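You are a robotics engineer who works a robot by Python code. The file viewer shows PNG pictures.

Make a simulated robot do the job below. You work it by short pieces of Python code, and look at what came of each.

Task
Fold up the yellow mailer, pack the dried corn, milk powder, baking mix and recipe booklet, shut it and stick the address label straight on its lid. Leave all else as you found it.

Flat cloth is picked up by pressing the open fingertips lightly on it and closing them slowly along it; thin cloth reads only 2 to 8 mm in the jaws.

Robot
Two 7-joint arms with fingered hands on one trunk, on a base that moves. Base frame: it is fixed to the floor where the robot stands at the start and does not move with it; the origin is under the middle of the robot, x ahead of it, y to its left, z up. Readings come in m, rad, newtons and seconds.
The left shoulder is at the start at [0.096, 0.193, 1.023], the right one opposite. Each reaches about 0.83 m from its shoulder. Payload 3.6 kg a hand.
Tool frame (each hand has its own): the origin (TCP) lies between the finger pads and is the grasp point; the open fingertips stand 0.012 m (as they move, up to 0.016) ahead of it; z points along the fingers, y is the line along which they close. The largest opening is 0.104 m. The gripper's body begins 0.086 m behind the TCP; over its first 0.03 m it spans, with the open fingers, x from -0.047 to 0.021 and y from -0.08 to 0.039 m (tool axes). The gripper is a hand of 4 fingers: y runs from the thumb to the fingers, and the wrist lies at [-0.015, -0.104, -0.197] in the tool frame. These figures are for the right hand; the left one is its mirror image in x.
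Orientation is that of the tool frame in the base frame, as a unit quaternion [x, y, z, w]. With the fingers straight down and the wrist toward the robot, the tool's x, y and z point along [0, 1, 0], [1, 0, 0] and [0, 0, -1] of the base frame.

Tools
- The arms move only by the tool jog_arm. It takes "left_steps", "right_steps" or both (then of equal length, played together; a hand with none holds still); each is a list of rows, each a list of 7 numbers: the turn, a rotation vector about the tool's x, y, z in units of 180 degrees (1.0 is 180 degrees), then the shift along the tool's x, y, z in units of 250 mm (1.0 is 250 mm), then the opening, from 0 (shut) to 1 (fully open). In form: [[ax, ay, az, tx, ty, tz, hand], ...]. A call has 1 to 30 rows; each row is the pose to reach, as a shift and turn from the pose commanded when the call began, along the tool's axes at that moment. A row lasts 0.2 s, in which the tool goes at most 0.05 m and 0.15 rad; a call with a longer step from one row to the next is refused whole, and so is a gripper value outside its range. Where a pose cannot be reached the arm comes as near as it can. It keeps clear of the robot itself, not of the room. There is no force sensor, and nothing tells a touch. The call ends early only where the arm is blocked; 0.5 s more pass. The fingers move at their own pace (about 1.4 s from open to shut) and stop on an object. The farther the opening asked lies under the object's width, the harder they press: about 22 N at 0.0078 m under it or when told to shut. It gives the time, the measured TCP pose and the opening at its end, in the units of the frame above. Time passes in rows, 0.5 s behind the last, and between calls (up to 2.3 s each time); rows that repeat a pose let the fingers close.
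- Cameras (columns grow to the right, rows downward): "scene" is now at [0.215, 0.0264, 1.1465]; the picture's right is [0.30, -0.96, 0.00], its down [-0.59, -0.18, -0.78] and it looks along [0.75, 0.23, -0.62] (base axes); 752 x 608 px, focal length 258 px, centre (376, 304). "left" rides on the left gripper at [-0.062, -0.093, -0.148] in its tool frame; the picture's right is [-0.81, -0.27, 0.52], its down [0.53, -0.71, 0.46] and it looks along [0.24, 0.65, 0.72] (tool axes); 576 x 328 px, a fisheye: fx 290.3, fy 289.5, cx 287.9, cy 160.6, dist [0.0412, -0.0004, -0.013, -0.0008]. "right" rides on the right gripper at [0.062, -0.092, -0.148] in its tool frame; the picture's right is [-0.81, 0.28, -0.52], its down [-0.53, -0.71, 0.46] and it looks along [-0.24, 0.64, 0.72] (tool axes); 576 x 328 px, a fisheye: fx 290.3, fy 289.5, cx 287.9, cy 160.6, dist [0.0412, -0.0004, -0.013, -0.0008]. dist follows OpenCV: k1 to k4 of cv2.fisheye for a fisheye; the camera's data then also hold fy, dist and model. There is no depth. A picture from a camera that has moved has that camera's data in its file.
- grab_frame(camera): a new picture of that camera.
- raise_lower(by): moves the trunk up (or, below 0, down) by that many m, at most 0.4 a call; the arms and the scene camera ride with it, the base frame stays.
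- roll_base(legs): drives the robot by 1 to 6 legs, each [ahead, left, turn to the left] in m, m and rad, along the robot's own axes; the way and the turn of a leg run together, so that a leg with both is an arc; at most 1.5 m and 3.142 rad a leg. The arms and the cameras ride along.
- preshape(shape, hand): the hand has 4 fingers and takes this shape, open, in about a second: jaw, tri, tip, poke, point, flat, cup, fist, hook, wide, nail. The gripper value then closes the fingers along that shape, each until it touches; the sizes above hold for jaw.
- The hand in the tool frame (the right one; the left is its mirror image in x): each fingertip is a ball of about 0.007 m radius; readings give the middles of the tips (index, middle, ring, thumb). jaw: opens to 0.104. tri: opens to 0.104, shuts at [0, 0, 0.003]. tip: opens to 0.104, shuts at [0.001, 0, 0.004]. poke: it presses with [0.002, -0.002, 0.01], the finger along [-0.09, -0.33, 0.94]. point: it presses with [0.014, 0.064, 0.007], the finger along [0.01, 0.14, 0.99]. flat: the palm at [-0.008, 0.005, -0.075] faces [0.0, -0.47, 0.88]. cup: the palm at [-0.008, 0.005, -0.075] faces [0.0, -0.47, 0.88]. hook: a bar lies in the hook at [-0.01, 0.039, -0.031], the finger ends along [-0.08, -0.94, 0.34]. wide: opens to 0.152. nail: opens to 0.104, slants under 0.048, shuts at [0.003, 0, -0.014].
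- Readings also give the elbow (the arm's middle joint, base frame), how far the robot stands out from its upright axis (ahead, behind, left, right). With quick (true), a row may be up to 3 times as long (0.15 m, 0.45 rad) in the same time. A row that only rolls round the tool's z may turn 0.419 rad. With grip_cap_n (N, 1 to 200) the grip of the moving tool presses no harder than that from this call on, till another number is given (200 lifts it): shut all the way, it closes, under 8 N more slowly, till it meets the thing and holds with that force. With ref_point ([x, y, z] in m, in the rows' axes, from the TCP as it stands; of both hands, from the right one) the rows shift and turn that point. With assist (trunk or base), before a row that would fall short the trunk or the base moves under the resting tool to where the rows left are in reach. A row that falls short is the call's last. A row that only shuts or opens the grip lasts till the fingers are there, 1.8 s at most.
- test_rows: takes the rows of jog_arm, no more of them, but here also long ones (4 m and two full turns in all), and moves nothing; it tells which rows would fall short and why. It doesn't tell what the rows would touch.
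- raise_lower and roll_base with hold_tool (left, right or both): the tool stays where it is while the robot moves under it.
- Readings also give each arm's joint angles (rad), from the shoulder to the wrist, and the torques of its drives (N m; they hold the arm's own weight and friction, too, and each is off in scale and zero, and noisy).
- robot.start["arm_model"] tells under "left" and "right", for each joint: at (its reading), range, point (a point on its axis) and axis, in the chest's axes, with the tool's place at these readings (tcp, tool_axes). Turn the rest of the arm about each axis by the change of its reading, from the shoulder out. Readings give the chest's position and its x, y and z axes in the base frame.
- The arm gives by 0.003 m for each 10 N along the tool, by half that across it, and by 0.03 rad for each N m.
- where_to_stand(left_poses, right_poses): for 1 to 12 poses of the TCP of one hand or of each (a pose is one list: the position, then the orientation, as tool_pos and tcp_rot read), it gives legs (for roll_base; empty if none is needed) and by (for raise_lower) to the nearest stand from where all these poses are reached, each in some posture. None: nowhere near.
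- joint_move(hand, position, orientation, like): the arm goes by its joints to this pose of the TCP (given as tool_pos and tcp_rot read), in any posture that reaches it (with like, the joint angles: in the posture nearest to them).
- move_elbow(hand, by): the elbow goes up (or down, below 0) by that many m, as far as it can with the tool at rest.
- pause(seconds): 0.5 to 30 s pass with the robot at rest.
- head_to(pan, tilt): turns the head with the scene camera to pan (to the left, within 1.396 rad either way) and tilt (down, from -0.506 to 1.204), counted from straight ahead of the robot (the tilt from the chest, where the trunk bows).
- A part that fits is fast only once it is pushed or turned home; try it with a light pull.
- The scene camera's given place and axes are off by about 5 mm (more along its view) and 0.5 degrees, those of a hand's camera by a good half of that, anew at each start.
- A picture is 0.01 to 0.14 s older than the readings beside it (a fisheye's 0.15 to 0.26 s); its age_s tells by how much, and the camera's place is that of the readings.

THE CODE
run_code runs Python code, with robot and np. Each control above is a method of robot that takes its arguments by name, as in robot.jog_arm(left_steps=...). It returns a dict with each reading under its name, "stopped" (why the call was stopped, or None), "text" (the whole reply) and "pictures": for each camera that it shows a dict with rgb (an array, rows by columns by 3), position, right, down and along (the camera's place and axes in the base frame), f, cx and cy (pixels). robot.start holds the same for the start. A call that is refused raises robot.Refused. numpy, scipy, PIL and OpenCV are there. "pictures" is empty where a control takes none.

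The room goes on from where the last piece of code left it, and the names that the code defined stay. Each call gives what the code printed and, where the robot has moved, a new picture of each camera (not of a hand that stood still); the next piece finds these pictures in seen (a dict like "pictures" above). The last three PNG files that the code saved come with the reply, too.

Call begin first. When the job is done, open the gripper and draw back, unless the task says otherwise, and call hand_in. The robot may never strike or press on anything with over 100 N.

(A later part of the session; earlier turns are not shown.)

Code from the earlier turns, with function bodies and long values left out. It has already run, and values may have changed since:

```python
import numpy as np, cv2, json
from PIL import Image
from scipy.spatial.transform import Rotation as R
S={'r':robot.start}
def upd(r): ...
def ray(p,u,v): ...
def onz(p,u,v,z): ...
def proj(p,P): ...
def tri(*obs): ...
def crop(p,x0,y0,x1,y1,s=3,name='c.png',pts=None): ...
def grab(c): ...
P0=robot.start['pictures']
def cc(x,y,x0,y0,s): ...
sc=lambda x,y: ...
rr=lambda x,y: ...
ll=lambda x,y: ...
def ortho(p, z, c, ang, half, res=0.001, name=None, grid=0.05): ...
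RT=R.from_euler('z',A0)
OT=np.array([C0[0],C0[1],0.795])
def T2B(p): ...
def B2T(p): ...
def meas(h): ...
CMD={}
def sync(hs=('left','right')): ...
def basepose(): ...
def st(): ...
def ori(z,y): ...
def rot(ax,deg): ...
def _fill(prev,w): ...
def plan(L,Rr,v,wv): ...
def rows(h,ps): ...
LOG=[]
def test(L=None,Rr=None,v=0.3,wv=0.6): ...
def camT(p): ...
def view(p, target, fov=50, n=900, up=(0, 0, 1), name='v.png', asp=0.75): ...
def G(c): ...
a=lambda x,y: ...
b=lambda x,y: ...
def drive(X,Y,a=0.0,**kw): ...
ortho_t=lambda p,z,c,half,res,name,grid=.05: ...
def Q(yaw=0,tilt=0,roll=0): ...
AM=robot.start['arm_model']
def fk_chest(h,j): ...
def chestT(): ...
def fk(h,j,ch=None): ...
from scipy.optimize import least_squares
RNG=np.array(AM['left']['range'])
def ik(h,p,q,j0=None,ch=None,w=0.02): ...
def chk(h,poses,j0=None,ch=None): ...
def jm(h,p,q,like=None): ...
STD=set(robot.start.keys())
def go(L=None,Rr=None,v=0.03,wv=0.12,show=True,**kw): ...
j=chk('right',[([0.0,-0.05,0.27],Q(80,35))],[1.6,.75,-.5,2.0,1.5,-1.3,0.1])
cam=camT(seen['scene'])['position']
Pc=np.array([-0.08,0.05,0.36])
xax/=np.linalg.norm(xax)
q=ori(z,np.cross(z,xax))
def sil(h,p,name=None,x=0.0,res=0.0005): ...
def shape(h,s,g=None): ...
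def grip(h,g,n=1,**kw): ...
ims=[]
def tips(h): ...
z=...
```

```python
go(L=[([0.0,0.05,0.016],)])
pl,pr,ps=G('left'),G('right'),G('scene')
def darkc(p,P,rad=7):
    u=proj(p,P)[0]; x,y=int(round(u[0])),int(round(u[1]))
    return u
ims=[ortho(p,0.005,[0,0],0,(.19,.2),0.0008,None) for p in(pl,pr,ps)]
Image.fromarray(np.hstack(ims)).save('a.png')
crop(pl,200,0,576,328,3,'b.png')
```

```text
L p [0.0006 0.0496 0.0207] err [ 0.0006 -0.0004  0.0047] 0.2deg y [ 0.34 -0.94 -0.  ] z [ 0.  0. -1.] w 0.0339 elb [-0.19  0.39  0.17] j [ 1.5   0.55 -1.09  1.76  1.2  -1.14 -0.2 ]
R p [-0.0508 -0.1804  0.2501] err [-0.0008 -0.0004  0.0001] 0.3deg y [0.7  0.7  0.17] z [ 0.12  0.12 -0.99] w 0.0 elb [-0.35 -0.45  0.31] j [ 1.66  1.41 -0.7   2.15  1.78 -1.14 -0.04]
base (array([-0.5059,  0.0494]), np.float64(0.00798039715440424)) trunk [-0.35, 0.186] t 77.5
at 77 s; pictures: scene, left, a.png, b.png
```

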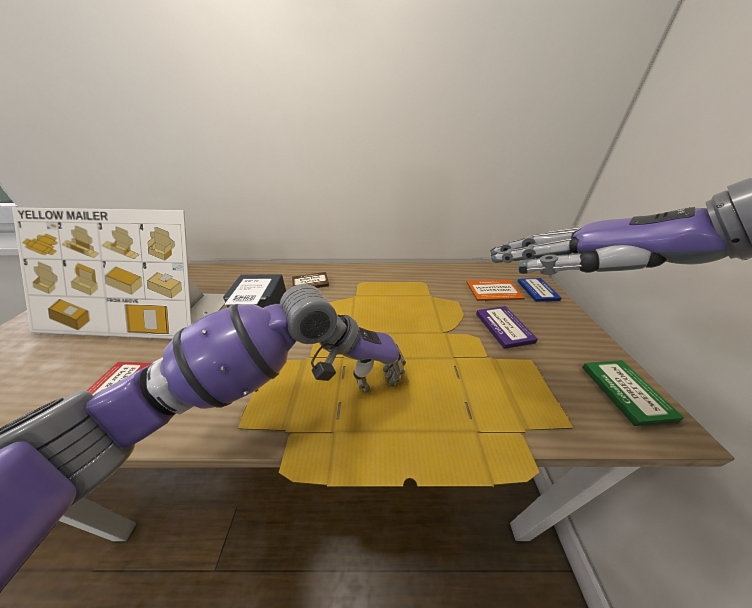

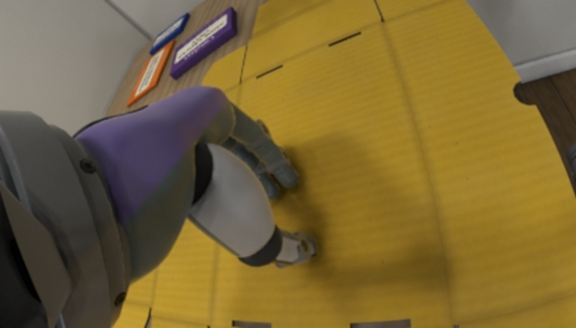

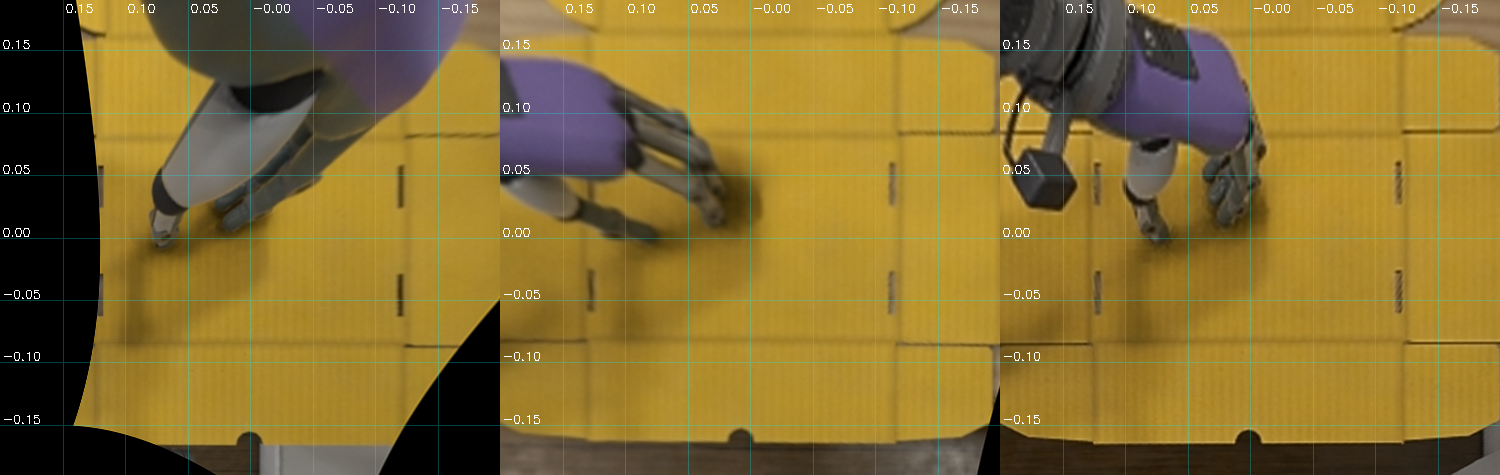

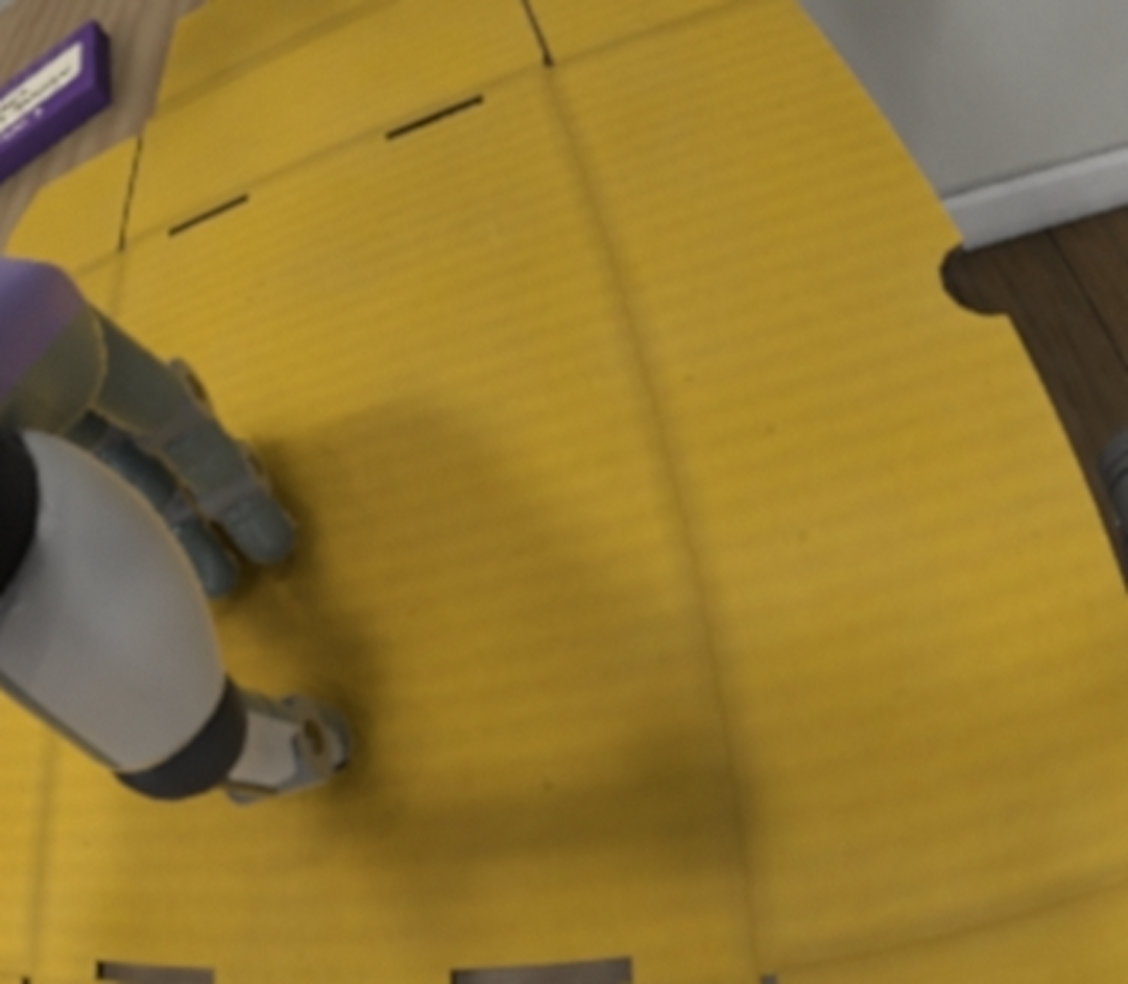

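```python
go(L=[([0.0,0.05,0.06],)],show=False)
OT[2]=0.801; sync()
drive(-0.57,0.03)
def M_(h,v): v=np.array(v,float); return v*[-1,1,1] if h=='left' else v
FLAT=np.array([-0.011,0.104,-0.017]); POINT=np.array([0.0135,0.065,-0.001]); POKE=np.array([0.002,0.002,0.004])
def at(P,q,off,g=None): return (np.array(P,float)-q.apply(off),q,g)
q=Q(40,15)
def fw(th,rho=0.06,Y=-0.02,off=0.009,X0=-0.083):
    t=np.radians(th); return np.array([X0-rho*np.cos(t)-off*np.sin(t),Y,0.002+rho*np.sin(t)-off*np.cos(t)])
path=[at([-0.21,-0.07,0.1],q,FLAT),at([-0.21,-0.07,-0.03],q,FLAT),at([-0.145,-0.02,-0.03],q,FLAT)]+[at(fw(t),q,FLAT) for t in(0,45,90,120)]
chk('right',path)
```

```text
L p [-0.0633  0.0325  0.0539] err [0. 0. 0.] 0.0deg y [ 0.34 -0.94 -0.  ] z [ 0.  0. -1.] w 0.0389 elb [-0.24  0.37  0.18] j [ 1.56  0.55 -1.05  1.8   1.24 -1.22 -0.16]
R p [-0.1127 -0.1993  0.2448] err [0. 0. 0.] 0.0deg y [0.7  0.7  0.17] z [ 0.12  0.12 -0.99] w 0.0 elb [-0.41 -0.46  0.31] j [ 1.66  1.41 -0.7   2.15  1.78 -1.14 -0.04]
base (array([-0.5661,  0.0346]), np.float64(0.006980397154404239)) trunk [-0.351, 0.185] t 79.7
r [-0.291 -0.123  0.057] e 0.0440 13.8 j [ 1.76  1.79 -1.96  2.5   1.89 -0.11 -0.78] marg 0.01 elb [-0.53 -0.47  0.32] wr [-0.35 -0.3   0.17]
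r [-0.291 -0.123 -0.073] e 0.0000 0.0 j [ 1.56  1.4  -2.25  2.47  2.37  0.64 -1.52] marg 0.05 elb [-0.43 -0.46  0.26] wr [-0.4  -0.23  0.09]
r [-0.226 -0.073 -0.073] e 0.0000 0.0 j [ 1.69  1.13 -2.19  2.39  2.7   0.75 -1.59] marg 0.12 elb [-0.35 -0.43  0.24] wr [-0.33 -0.18  0.09]
r [-0.224 -0.073 -0.05 ] e 0.0000 0.0 j [ 1.77  1.16 -2.2   2.45  2.79  0.76 -1.65] marg 0.06 elb [-0.35 -0.44  0.25] wr [-0.33 -0.18  0.11]
r [-0.212 -0.073 -0.005] e 0.0085 1.8 j [ 2.21  1.12 -2.51  2.5   2.85  0.7  -1.51] marg 0.01 elb [-0.33 -0.43  0.31] wr [-0.31 -0.19  0.15]
r [-0.173 -0.073  0.019] e 0.0052 3.5 j [ 2.35  1.07 -2.56  2.48  2.85  0.69 -1.42] marg 0.01 elb [-0.32 -0.43  0.33] wr [-0.29 -0.19  0.17]
r [-0.141 -0.073  0.015] e 0.0047 3.4 j [ 2.39  1.   -2.56  2.37  2.85  0.61 -1.33] marg 0.01 elb [-0.3  -0.41  0.34] wr [-0.25 -0.19  0.16]
at 80 s; pictures: scene, right, left
```

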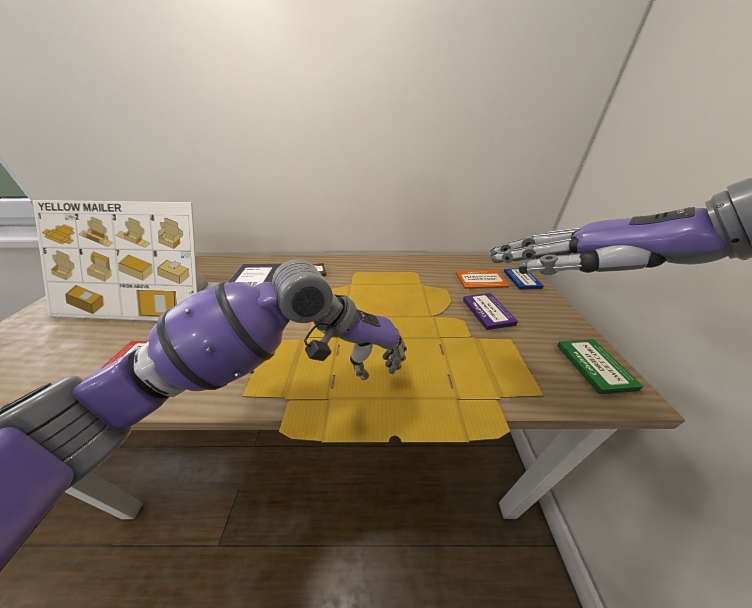

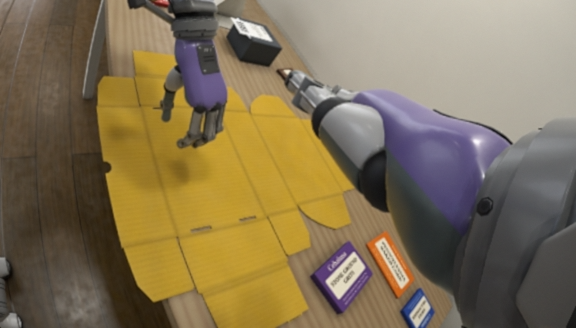

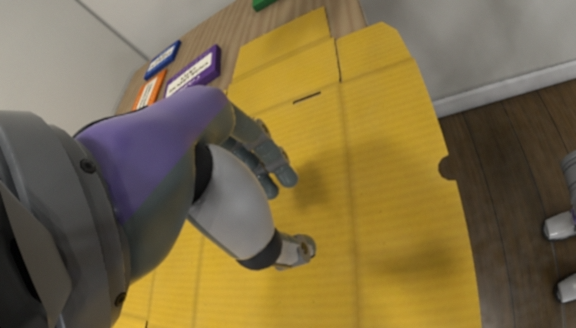

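```python
def chs(dx=0,dy=0,dz=0):
    c,M=chestT(); return c+[dx,dy,dz],M
q=Q(35,18)
path=[at([-0.19,-0.05,0.1],q,FLAT),at([-0.19,-0.05,-0.03],q,FLAT),at([-0.145,-0.02,-0.03],q,FLAT)]+[at(fw(t),q,FLAT) for t in(0,45,90,120)]
chk('right',path,ch=chs(-0.09))
chk('left',[([0.0,0.05,0.012],Q(-60,5))],ch=chs(-0.09))
```

```text
r [-0.273 -0.095  0.052] e 0.0173 4.3 j [ 0.7   1.27 -0.59  2.5   0.6  -0.69  0.63] marg 0.01 elb [-0.54 -0.45  0.21] wr [-0.37 -0.22  0.2 ]
r [-0.273 -0.095 -0.078] e 0.0000 0.0 j [ 0.39  1.   -0.62  2.28  0.15 -0.57  0.59] marg 0.23 elb [-0.58 -0.41  0.13] wr [-0.4  -0.2   0.08]
r [-0.228 -0.065 -0.078] e 0.0000 0.0 j [ 0.61  0.87 -0.72  2.18  0.25 -0.66  0.5 ] marg 0.33 elb [-0.54 -0.39  0.1 ] wr [-0.35 -0.17  0.08]
r [-0.226 -0.065 -0.055] e 0.0000 0.0 j [ 0.64  0.89 -0.71  2.24  0.3  -0.72  0.51] marg 0.27 elb [-0.53 -0.39  0.11] wr [-0.35 -0.17  0.1 ]
r [-0.215 -0.065 -0.01 ] e 0.0000 0.0 j [ 0.74  0.92 -0.69  2.32  0.41 -0.84  0.51] marg 0.20 elb [-0.51 -0.4   0.12] wr [-0.34 -0.17  0.15]
r [-0.175 -0.065  0.014] e 0.0000 0.0 j [ 0.91  0.89 -0.7   2.24  0.56 -0.88  0.44] marg 0.28 elb [-0.48 -0.39  0.13] wr [-0.3  -0.17  0.17]
r [-0.144 -0.065  0.01 ] e 0.0000 0.0 j [ 0.98  0.84 -0.72  2.12  0.62 -0.86  0.38] marg 0.39 elb [-0.46 -0.38  0.12] wr [-0.27 -0.17  0.17]
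l [0.    0.05  0.012] e 0.0000 0.0 j [ 1.63  0.31 -0.99  1.06  1.32 -1.03 -0.56] marg 0.71 elb [-0.3   0.3   0.19] wr [-0.05  0.16  0.2 ]
at 80 s; pictures: none, as the robot has not moved
```

```python
drive(-0.655,0.03)
go(L=[([0.0,0.05,0.04],Q(-60,0)),([0.0,0.05,0.011],)],show=False)
go(Rr=[at([-0.15,-0.08,0.16],q,FLAT),at([-0.19,-0.05,0.04],q,FLAT),at([-0.19,-0.05,-0.03],q,FLAT)])
print(tips('right'))
```

```text
L p [-0.151   0.0309  0.055 ] err [0. 0. 0.] 0.0deg y [ 0.35 -0.94 -0.  ] z [ 0.  0. -1.] w 0.0389 elb [-0.33  0.37  0.18] j [ 1.56  0.55 -1.05  1.81  1.24 -1.22 -0.16]
R p [-0.1995 -0.2011  0.2453] err [0. 0. 0.] 0.0deg y [0.69 0.7  0.17] z [ 0.12  0.12 -0.99] w 0.0 elb [-0.5  -0.47  0.31] j [ 1.66  1.41 -0.7   2.15  1.78 -1.14 -0.04]
base (array([-0.6532,  0.0258]), np.float64(0.00798039715440424)) trunk [-0.351, 0.185] t 81.3
NOTE {'right hand out of reach, approached as far as the arm can': 'row 6 (row 6: joint 4 at its end (1 is at the shoulder); short by 0.024 m and 0.035 rad)'}
L p [0.0001 0.0484 0.0138] err [ 0.0001 -0.0016  0.0028] 0.2deg y [ 0.5  -0.87  0.  ] z [-0. -0. -1.] w 0.0376 elb [-0.29  0.29  0.2 ] j [ 1.67  0.27 -1.    1.01  1.28 -1.1  -0.53]
R p [-0.2284 -0.1361  0.1317] err [0. 0. 0.] 0.0deg y [0.77 0.57 0.29] z [ 0.23  0.17 -0.96] w 0.0 elb [-0.52 -0.47  0.3 ] j [ 1.34  1.48 -0.88  2.51  0.98 -0.72  0.6 ]
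base (array([-0.6534,  0.0258]), np.float64(0.00798039715440424)) trunk [-0.351, 0.185] t 85.3
[[-0.1671 -0.0754  0.1835]
 [-0.145  -0.0874  0.1812]
 [-0.1391 -0.1113  0.1827]
 [-0.2209 -0.0797  0.1928]]
at 85 s; pictures: scene, right, left
```

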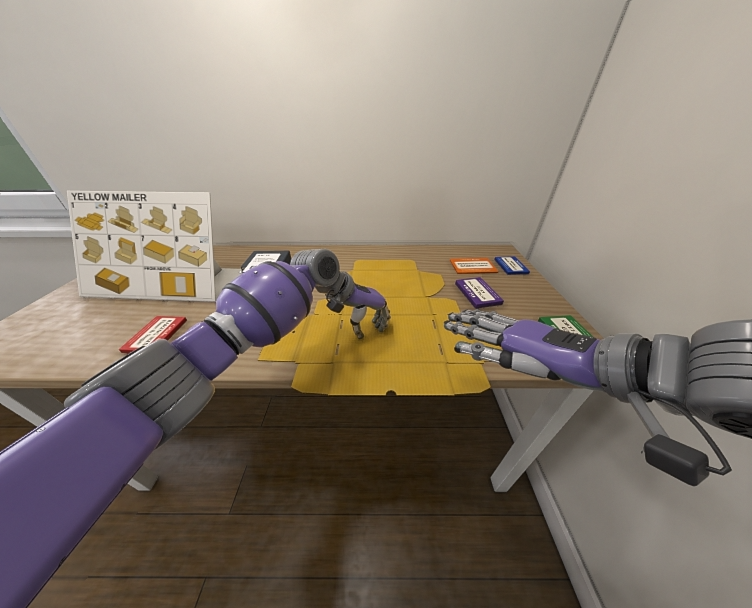

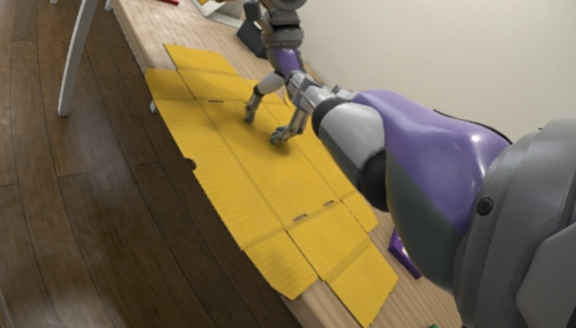

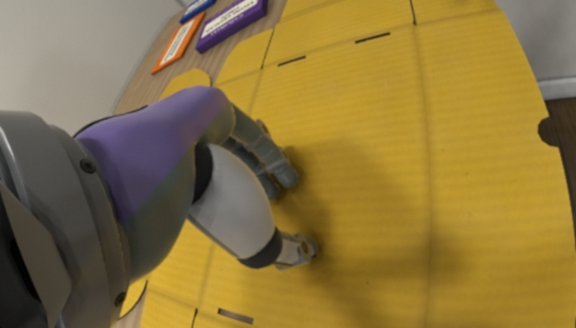

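```python
go(Rr=[at([-0.12,-0.04,0.15],q,FLAT),at([-0.13,-0.03,0.06],q,FLAT),at([-0.185,-0.03,0.03],q,FLAT),at([-0.185,-0.03,-0.03],q,FLAT)])
print(tips('right'))
```

```text
L p [0.     0.049  0.0137] err [ 0.     -0.001   0.0027] 0.1deg y [ 0.5  -0.87  0.  ] z [-0. -0. -1.] w 0.0376 elb [-0.3   0.28  0.2 ] j [ 1.67  0.27 -1.    1.01  1.28 -1.1  -0.53]
R p [-0.2705 -0.0734 -0.0804] err [-0.0024  0.0013 -0.0021] 0.3deg y [0.78 0.55 0.31] z [ 0.25  0.18 -0.95] w 0.0 elb [-0.53 -0.43  0.15] j [ 0.74  1.07 -1.05  2.29 -0.1  -0.63  0.97]
base (array([-0.6534,  0.0258]), np.float64(0.00798039715440424)) trunk [-0.351, 0.185] t 88.2
[[-0.2084 -0.0151 -0.027 ]
 [-0.1865 -0.0276 -0.0292]
 [-0.1812 -0.0516 -0.028 ]
 [-0.2623 -0.0182 -0.0184]]
at 88 s; pictures: scene, right
```

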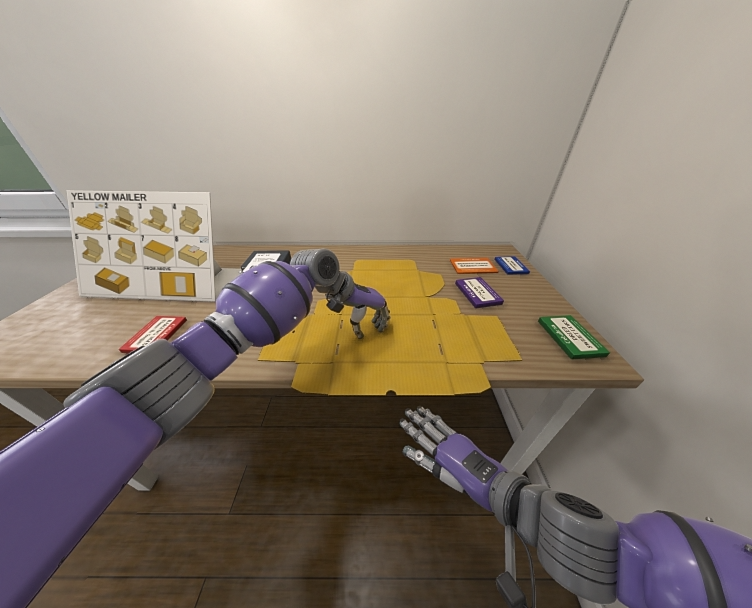

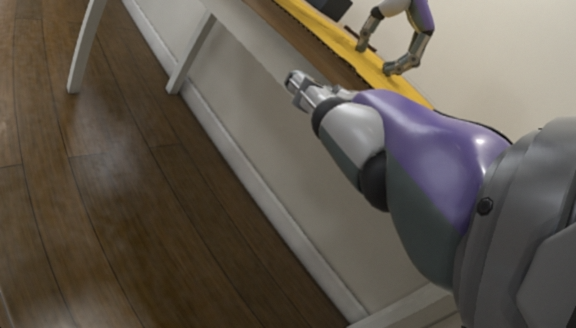

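```python
RING=np.array([-0.033,0.092,-0.019])
go(Rr=[at([-0.144,-0.04,-0.028],q,RING)]+[at(fw(t,Y=-0.04),q,RING) for t in(0,15,30,45,60,75,90)],v=0.012)
print(tips('right'))
```

```text
L p [0.0013 0.048  0.0156] err [ 0.0013 -0.002   0.0046] 0.1deg y [ 0.5  -0.87  0.  ] z [ 0. -0. -1.] w 0.0361 elb [-0.29  0.28  0.2 ] j [ 1.67  0.27 -1.    1.01  1.28 -1.11 -0.53]
R p [-0.1796 -0.0594  0.014 ] err [-0.0018  0.0004 -0.0015] 0.6deg y [0.78 0.55 0.3 ] z [ 0.24  0.18 -0.95] w 0.0 elb [-0.44 -0.41  0.18] j [ 1.22  1.01 -1.09  2.26  0.44 -0.8   0.75]
base (array([-0.6534,  0.0258]), np.float64(0.00798039715440424)) trunk [-0.351, 0.185] t 92.4
[[-0.1174 -0.0007  0.0669]
 [-0.0956 -0.0139  0.0647]
 [-0.0899 -0.0346  0.0685]
 [-0.1713 -0.0038  0.0757]]
at 93 s; pictures: scene, right
```

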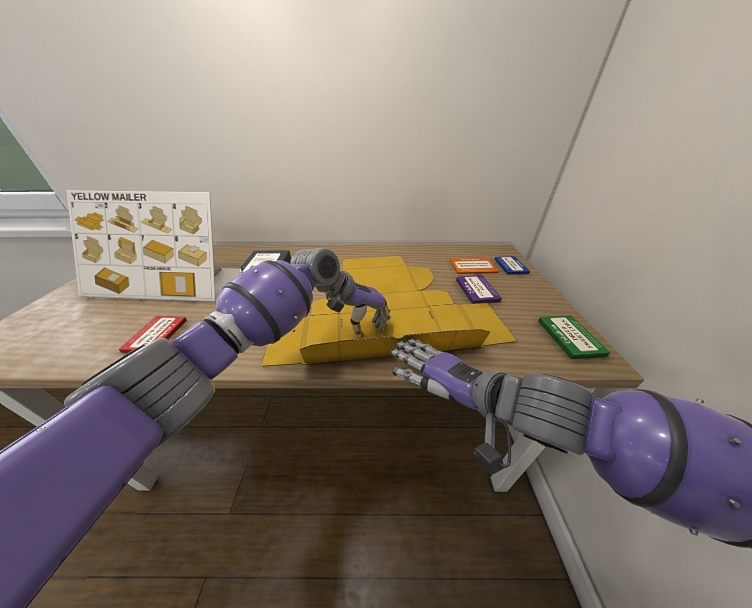

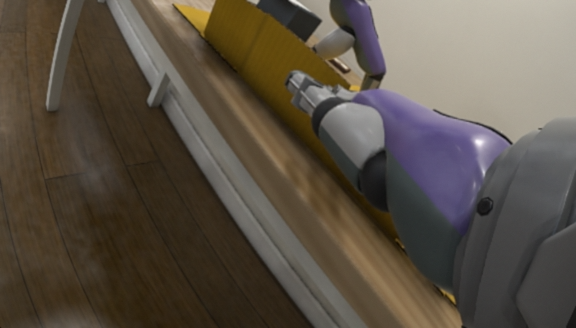

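```python
pl,ps=G('left'),G('scene')
crop(ps,230,230,560,420,4,'a.png'); crop(pl,0,0,576,328,2,'b.png')
ortho(ps,0.003,[0.1,0],0,(.35,.4),0.001,'c.png');
print(S['r']['left_joint torques'],S['r']['right_joint torques'])
```

```text
[14.46, -0.79, 2.67, 1.09, 0.19, -0.78, -0.04] [10.95, 5.44, 8.07, 1.24, -1.41, 1.28, 0.13]
at 93 s; pictures: a.png, b.png, c.png
```

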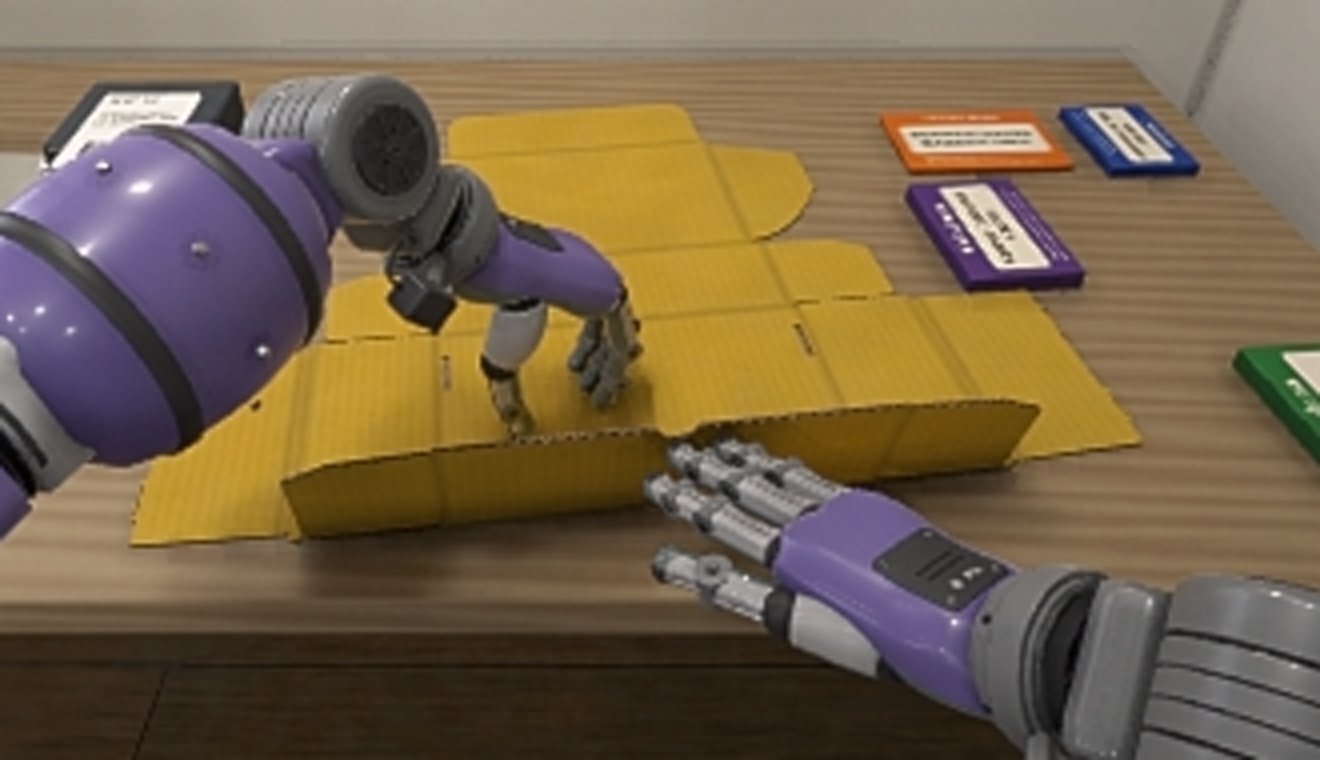

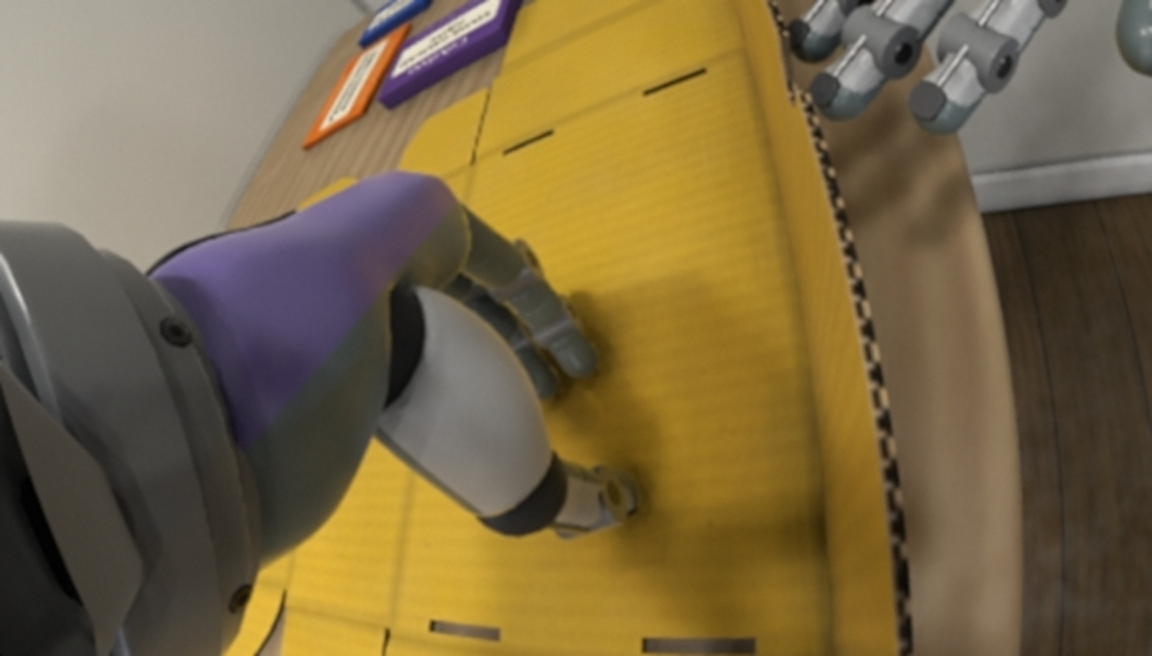

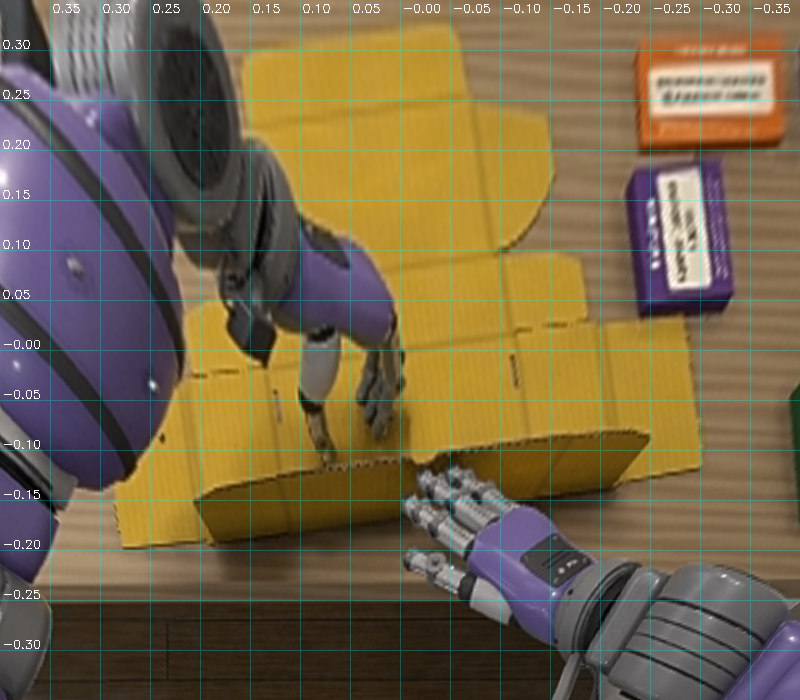

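```python
PA=(pl,ps)
go(Rr=[at([-0.17,-0.06,0.06],q,RING)],v=0.012)
pl,ps=G('left'),G('scene')
crop(ps,230,230,560,420,4,'a.png'); crop(pl,0,0,576,328,2,'b.png')
print(S['r']['left_joint torques'],S['r']['right_joint torques'])
```

```text
L p [-0.0008  0.0513  0.0146] err [-0.0008  0.0013  0.0036] 0.3deg y [ 0.5  -0.86  0.  ] z [ 0. -0. -1.] w 0.0363 elb [-0.29  0.28  0.2 ] j [ 1.67  0.27 -1.    1.02  1.28 -1.1  -0.53]
R p [-0.2561 -0.0795  0.0124] err [-0.0003  0.0003 -0.0011] 0.2deg y [0.78 0.55 0.31] z [ 0.25  0.18 -0.95] w 0.0 elb [-0.5  -0.45  0.2 ] j [ 0.98  1.2  -1.04  2.49  0.21 -0.79  0.92]
base (array([-0.6534,  0.0258]), np.float64(0.00798039715440424)) trunk [-0.351, 0.185] t 95.6
[15.81, -1.87, 3.23, 1.48, 0.06, 0.19, -0.06] [5.5, 6.63, 4.16, 1.51, -0.48, 0.89, -0.01]
at 96 s; pictures: scene, right, a.png, b.png
```

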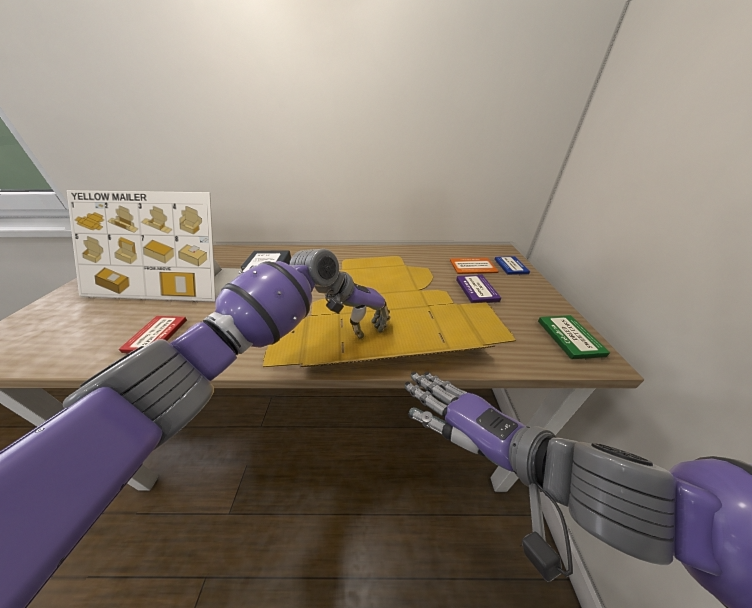

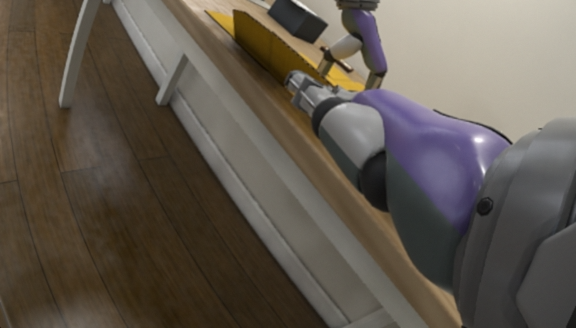

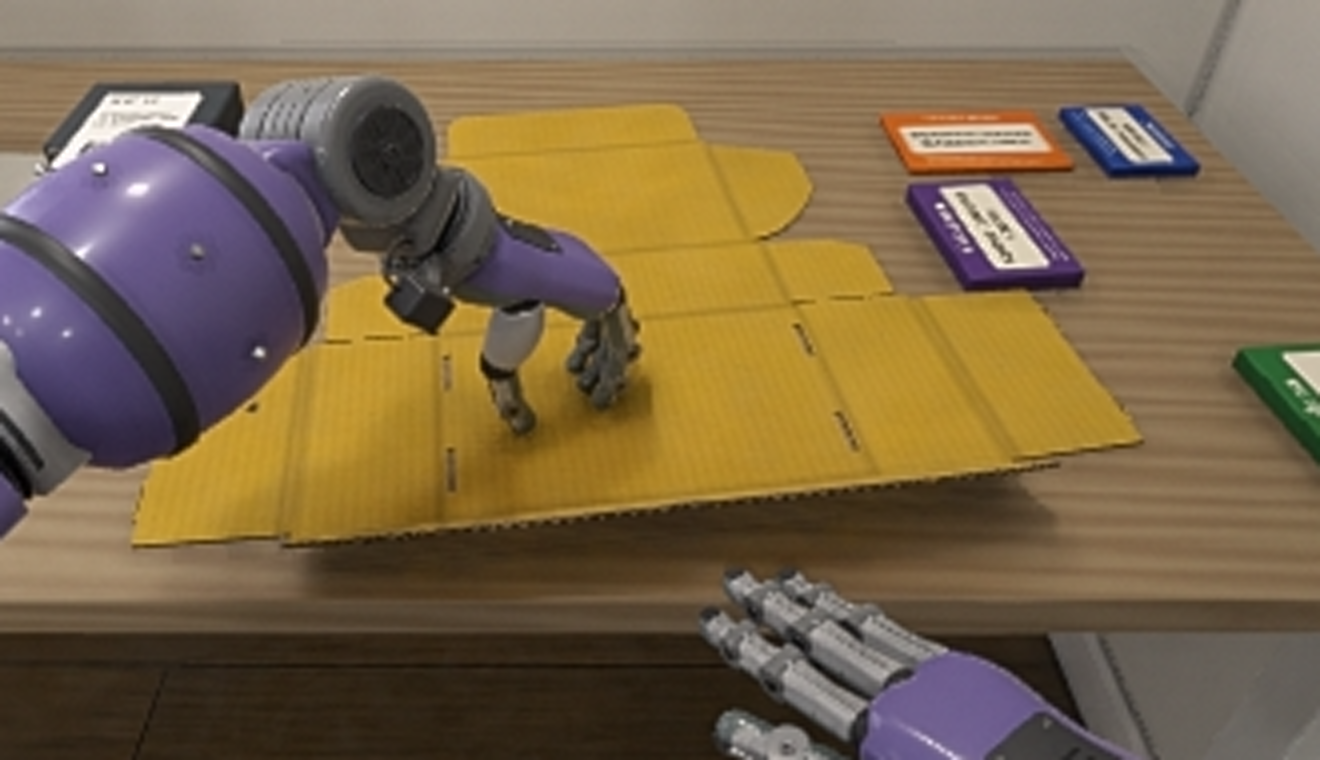

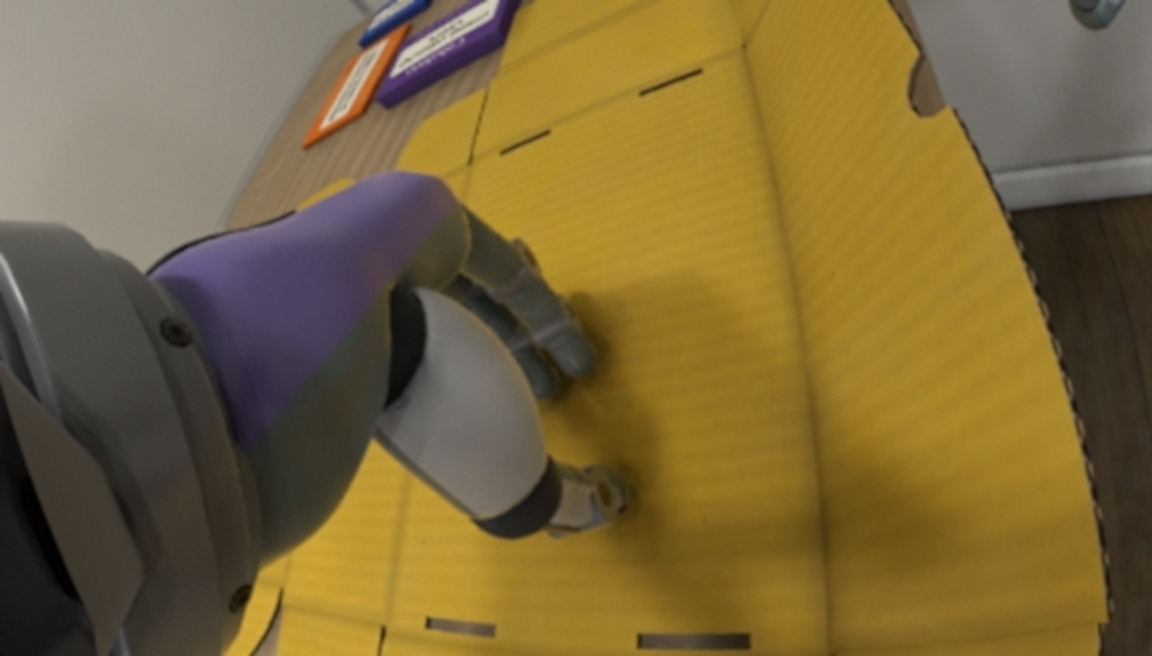

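```python
a=ortho(camT(P0['left']),0.003,[0.12,0.1],0,(.31,.24),0.0005,'a.png',0.02)
b=ortho(camT(P0['right']),0.003,[0.03,-0.05],0,(.22,.3),0.0005,'b.png',0.02)
```

```text
at 96 s; pictures: a.png, b.png
```

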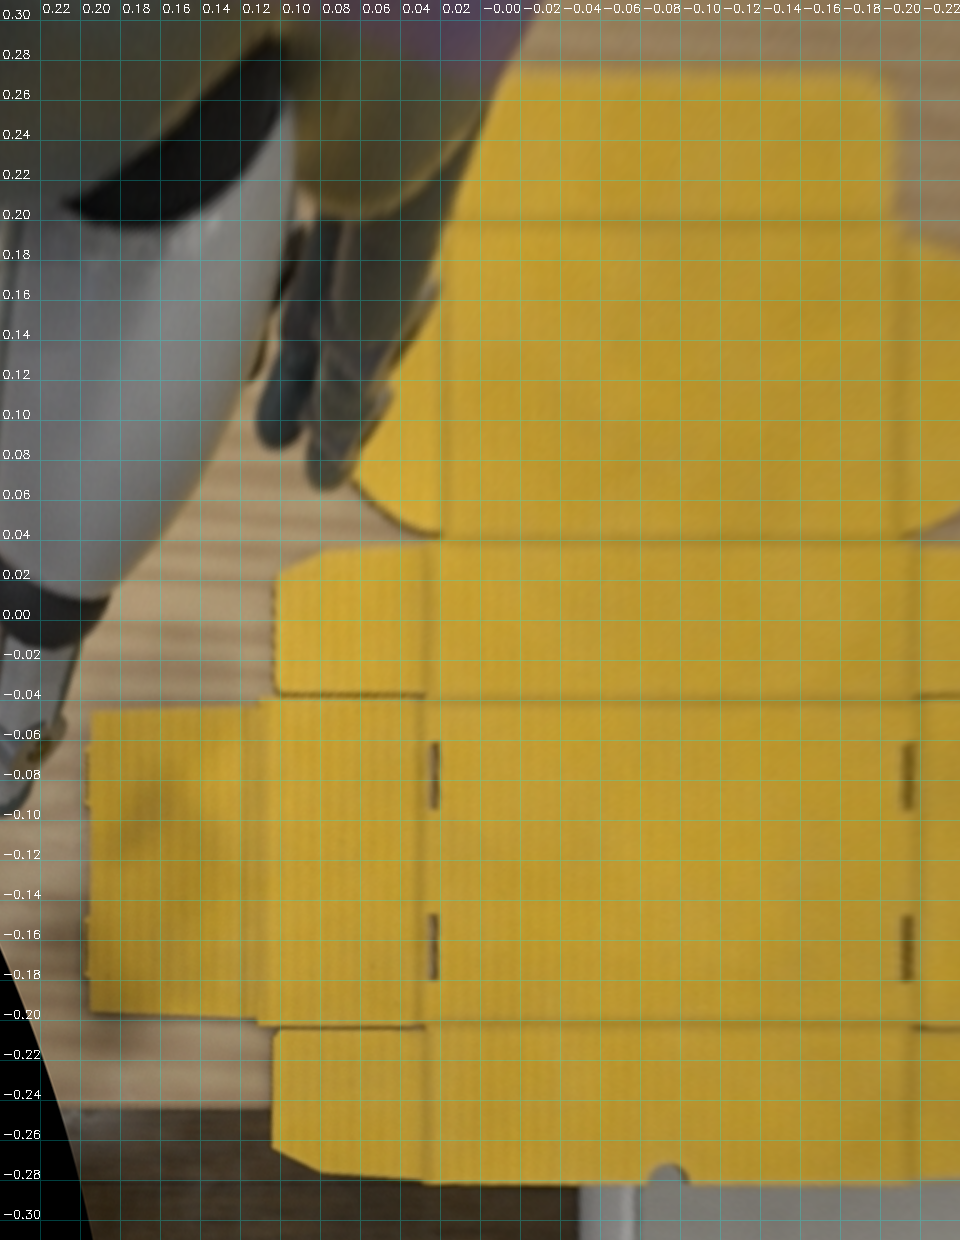

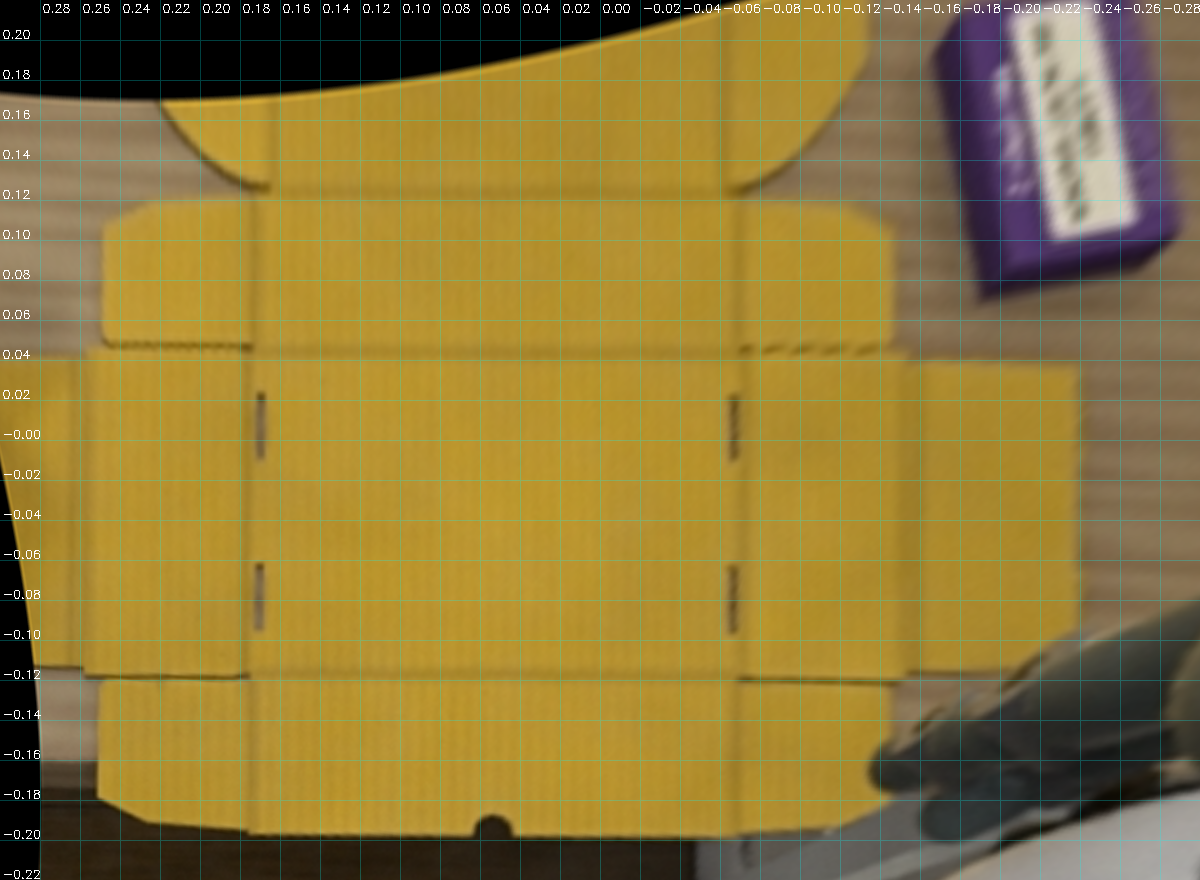

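```python
# mailer model: flat coordinates (x back, y left), top surface z=0.003
def _panels():
    P={}
    P['base']=(None,None,None,[(-.08,-.125),(.08,-.125),(.08,.125),(-.08,.125)])
    P['f']=('base',(-.08,0),(0,1),[(-.08,-.122),(-.08,.122),(-.1612,.122),(-.1612,-.122)])
    P['b']=('base',(.08,0),(0,-1),[(.08,-.122),(.08,.122),(.1605,.122),(.1605,-.122)])
    P['lid']=('b',(.1605,0),(0,-1),[(.1605,-.1135),(.1605,.1135),(.3205,.1135),(.3205,-.1135)])
    P['t']=('lid',(.3205,0),(0,-1),[(.3205,-.111),(.3205,.111),(.384,.111),(.394,.10),(.394,-.10),(.384,-.111)])
    for n,s in(('L',1),('R',-1)):
        for w,k in(('f',-1),('b',1)):
            P['e'+w+n]=(w,(0,s*.122),(s,0),[(k*.084,s*.122),(k*.084,s*.199),(k*.144,s*.199),(k*.156,s*.175),(k*.1595,s*.122)])
        P['o'+n]=('base',(0,s*.125),(s,0),[(-.082,s*.125),(.082,s*.125),(.082,s*.2065),(-.082,s*.2065)])
        P['s'+n]=('o'+n,(0,s*.2065),(s,0),[(-.078,s*.2065),(.078,s*.2065),(.078,s*.214),(-.078,s*.214)])
        P['i'+n]=('s'+n,(0,s*.214),(s,0),[(-.078,s*.214),(.078,s*.214),(.075,s*.2905),(-.075,s*.2905)])
        P['d'+n]=('lid',(0,s*.1135),(s,0),[(.164,s*.1135),(.168,s*.133),(.185,s*.156),(.207,s*.175),(.232,s*.187),(.289,s*.187),(.313,s*.1135)])
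    return P
PAN=_panels()
MS=dict(X=0.008,Y=0.003,yaw=7.3,Z=0.0,pitch=0.0,roll=0.0,**{k:0.0 for k in PAN if k!='base'}); MS['f']=47
def ptf(name,ms):
    if name=='base':
        return (rot('z',ms['yaw'])*rot('y',ms['pitch'])*rot('x',ms['roll'])).as_matrix(),np.array([ms['X'],ms['Y'],0.0025+ms['Z']])
    par,c,a,_=PAN[name]; Mp,tp=ptf(par,ms); c=np.array([*c,0.]); Ri=R.from_rotvec(np.radians(ms[name])*np.array([*a,0.])).as_matrix()
    return Mp@Ri, Mp@(c-Ri@c)+tp
def mp(name,x,y,z=0.0,ms=None,**kw):
    ms=dict(ms or MS,**kw); M,t=ptf(name,ms); return M@np.array([x,y,z])+t
def overlay(p,box=None,s=3,name='a.png',ms=None,only=None,alpha=.55):
    ms=ms or MS; H,W=p['rgb'].shape[:2]; x0,y0,x1,y1=box or (0,0,W,H)
    im=cv2.resize(np.ascontiguousarray(p['rgb'][y0:y1,x0:x1]),None,fx=s,fy=s,interpolation=cv2.INTER_CUBIC); ov=im.copy()
    polys=[(n,v[3]) for n,v in PAN.items() if only is None or n in only]+[('base',[(k*.026,t*.1185),(k*.06,t*.1185)]) for k in(1,-1) for t in(1,-1)]
    for n,pl in polys:
        M,t=ptf(n,ms); V=np.array([[*v,0] for v in pl])@M.T+t
        E=np.vstack([np.linspace(V[i],V[(i+1)%len(V)],8) for i in range(len(V))])
        if ((E-p['position'])@p['along']).min()<0.0: continue
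        u=(proj(p,E)+.5-[x0,y0])*s-.5
        cv2.polylines(ov,[np.int32(u*16)],False,(0,60,255),1,cv2.LINE_AA,4)
    im=cv2.addWeighted(im,1-alpha,ov,alpha,0)
    if name: Image.fromarray(im).save(name)
    return im
def fit(obs,free,apply=True):
    # obs: (cam,u,v,panel,x,y)
    def f(v):
        ms=dict(MS,**dict(zip(free,v)))
        return np.concatenate([proj(o[0],mp(*o[3:],ms=ms))[0]-[o[1],o[2]] for o in obs])
    s=least_squares(f,[MS[k] for k in free],x_scale=[.001 if k in 'XYZ' else 1 for k in free])
    print({k:round(float(x),4) for k,x in zip(free,s.x)},'res',s.fun.round(1))
    if apply: MS.update(dict(zip(free,map(float,s.x))))
A=lambda x,y:(ps,*cc(x,y,230,230,4)); B=lambda x,y:(pl,*cc(x,y,0,0,2))
fit([(*A(133,545),'iL',-.075,.2905),(*A(1141,441),'iR',-.075,-.2905),(*A(1030,293),'iR',.075,-.2905),(*A(447,372),'base',.043,.1185),(*A(452,470),'base',-.043,.1185),(*A(847,431),'base',-.043,-.1185),(*A(805,339),'base',.043,-.1185),
 (*B(694,641),'base',-.043,.1185),(*B(461,627),'base',.043,.1185),(*B(671,83),'base',-.043,-.1185),(*B(525,143),'base',.043,-.1185),(*B(1107,624),'f',-.1612,.122),(*B(935,80),'f',-.1612,0)],['X','Y','yaw','f'])
overlay(PA[0],None,2,'b.png',dict(MS,f=80)); overlay(ps,(230,230,560,420),4,'a.png');
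```

```text
{'X': 0.0187, 'Y': -0.001, 'yaw': 7.3361, 'f': 46.827} res [ 0.2 -1.6 -0.4  1.  -1.4  0.4  0.4 -0.4 -0.3 -0.7 -0.8  0.3 -0.5  0.7 -3.2  1.9 -3.9  0.4 -0.2 -1.4 -0.7 -1.   2.7  0.5  0.1 -5.3]
at 96 s; pictures: b.png, a.png
```

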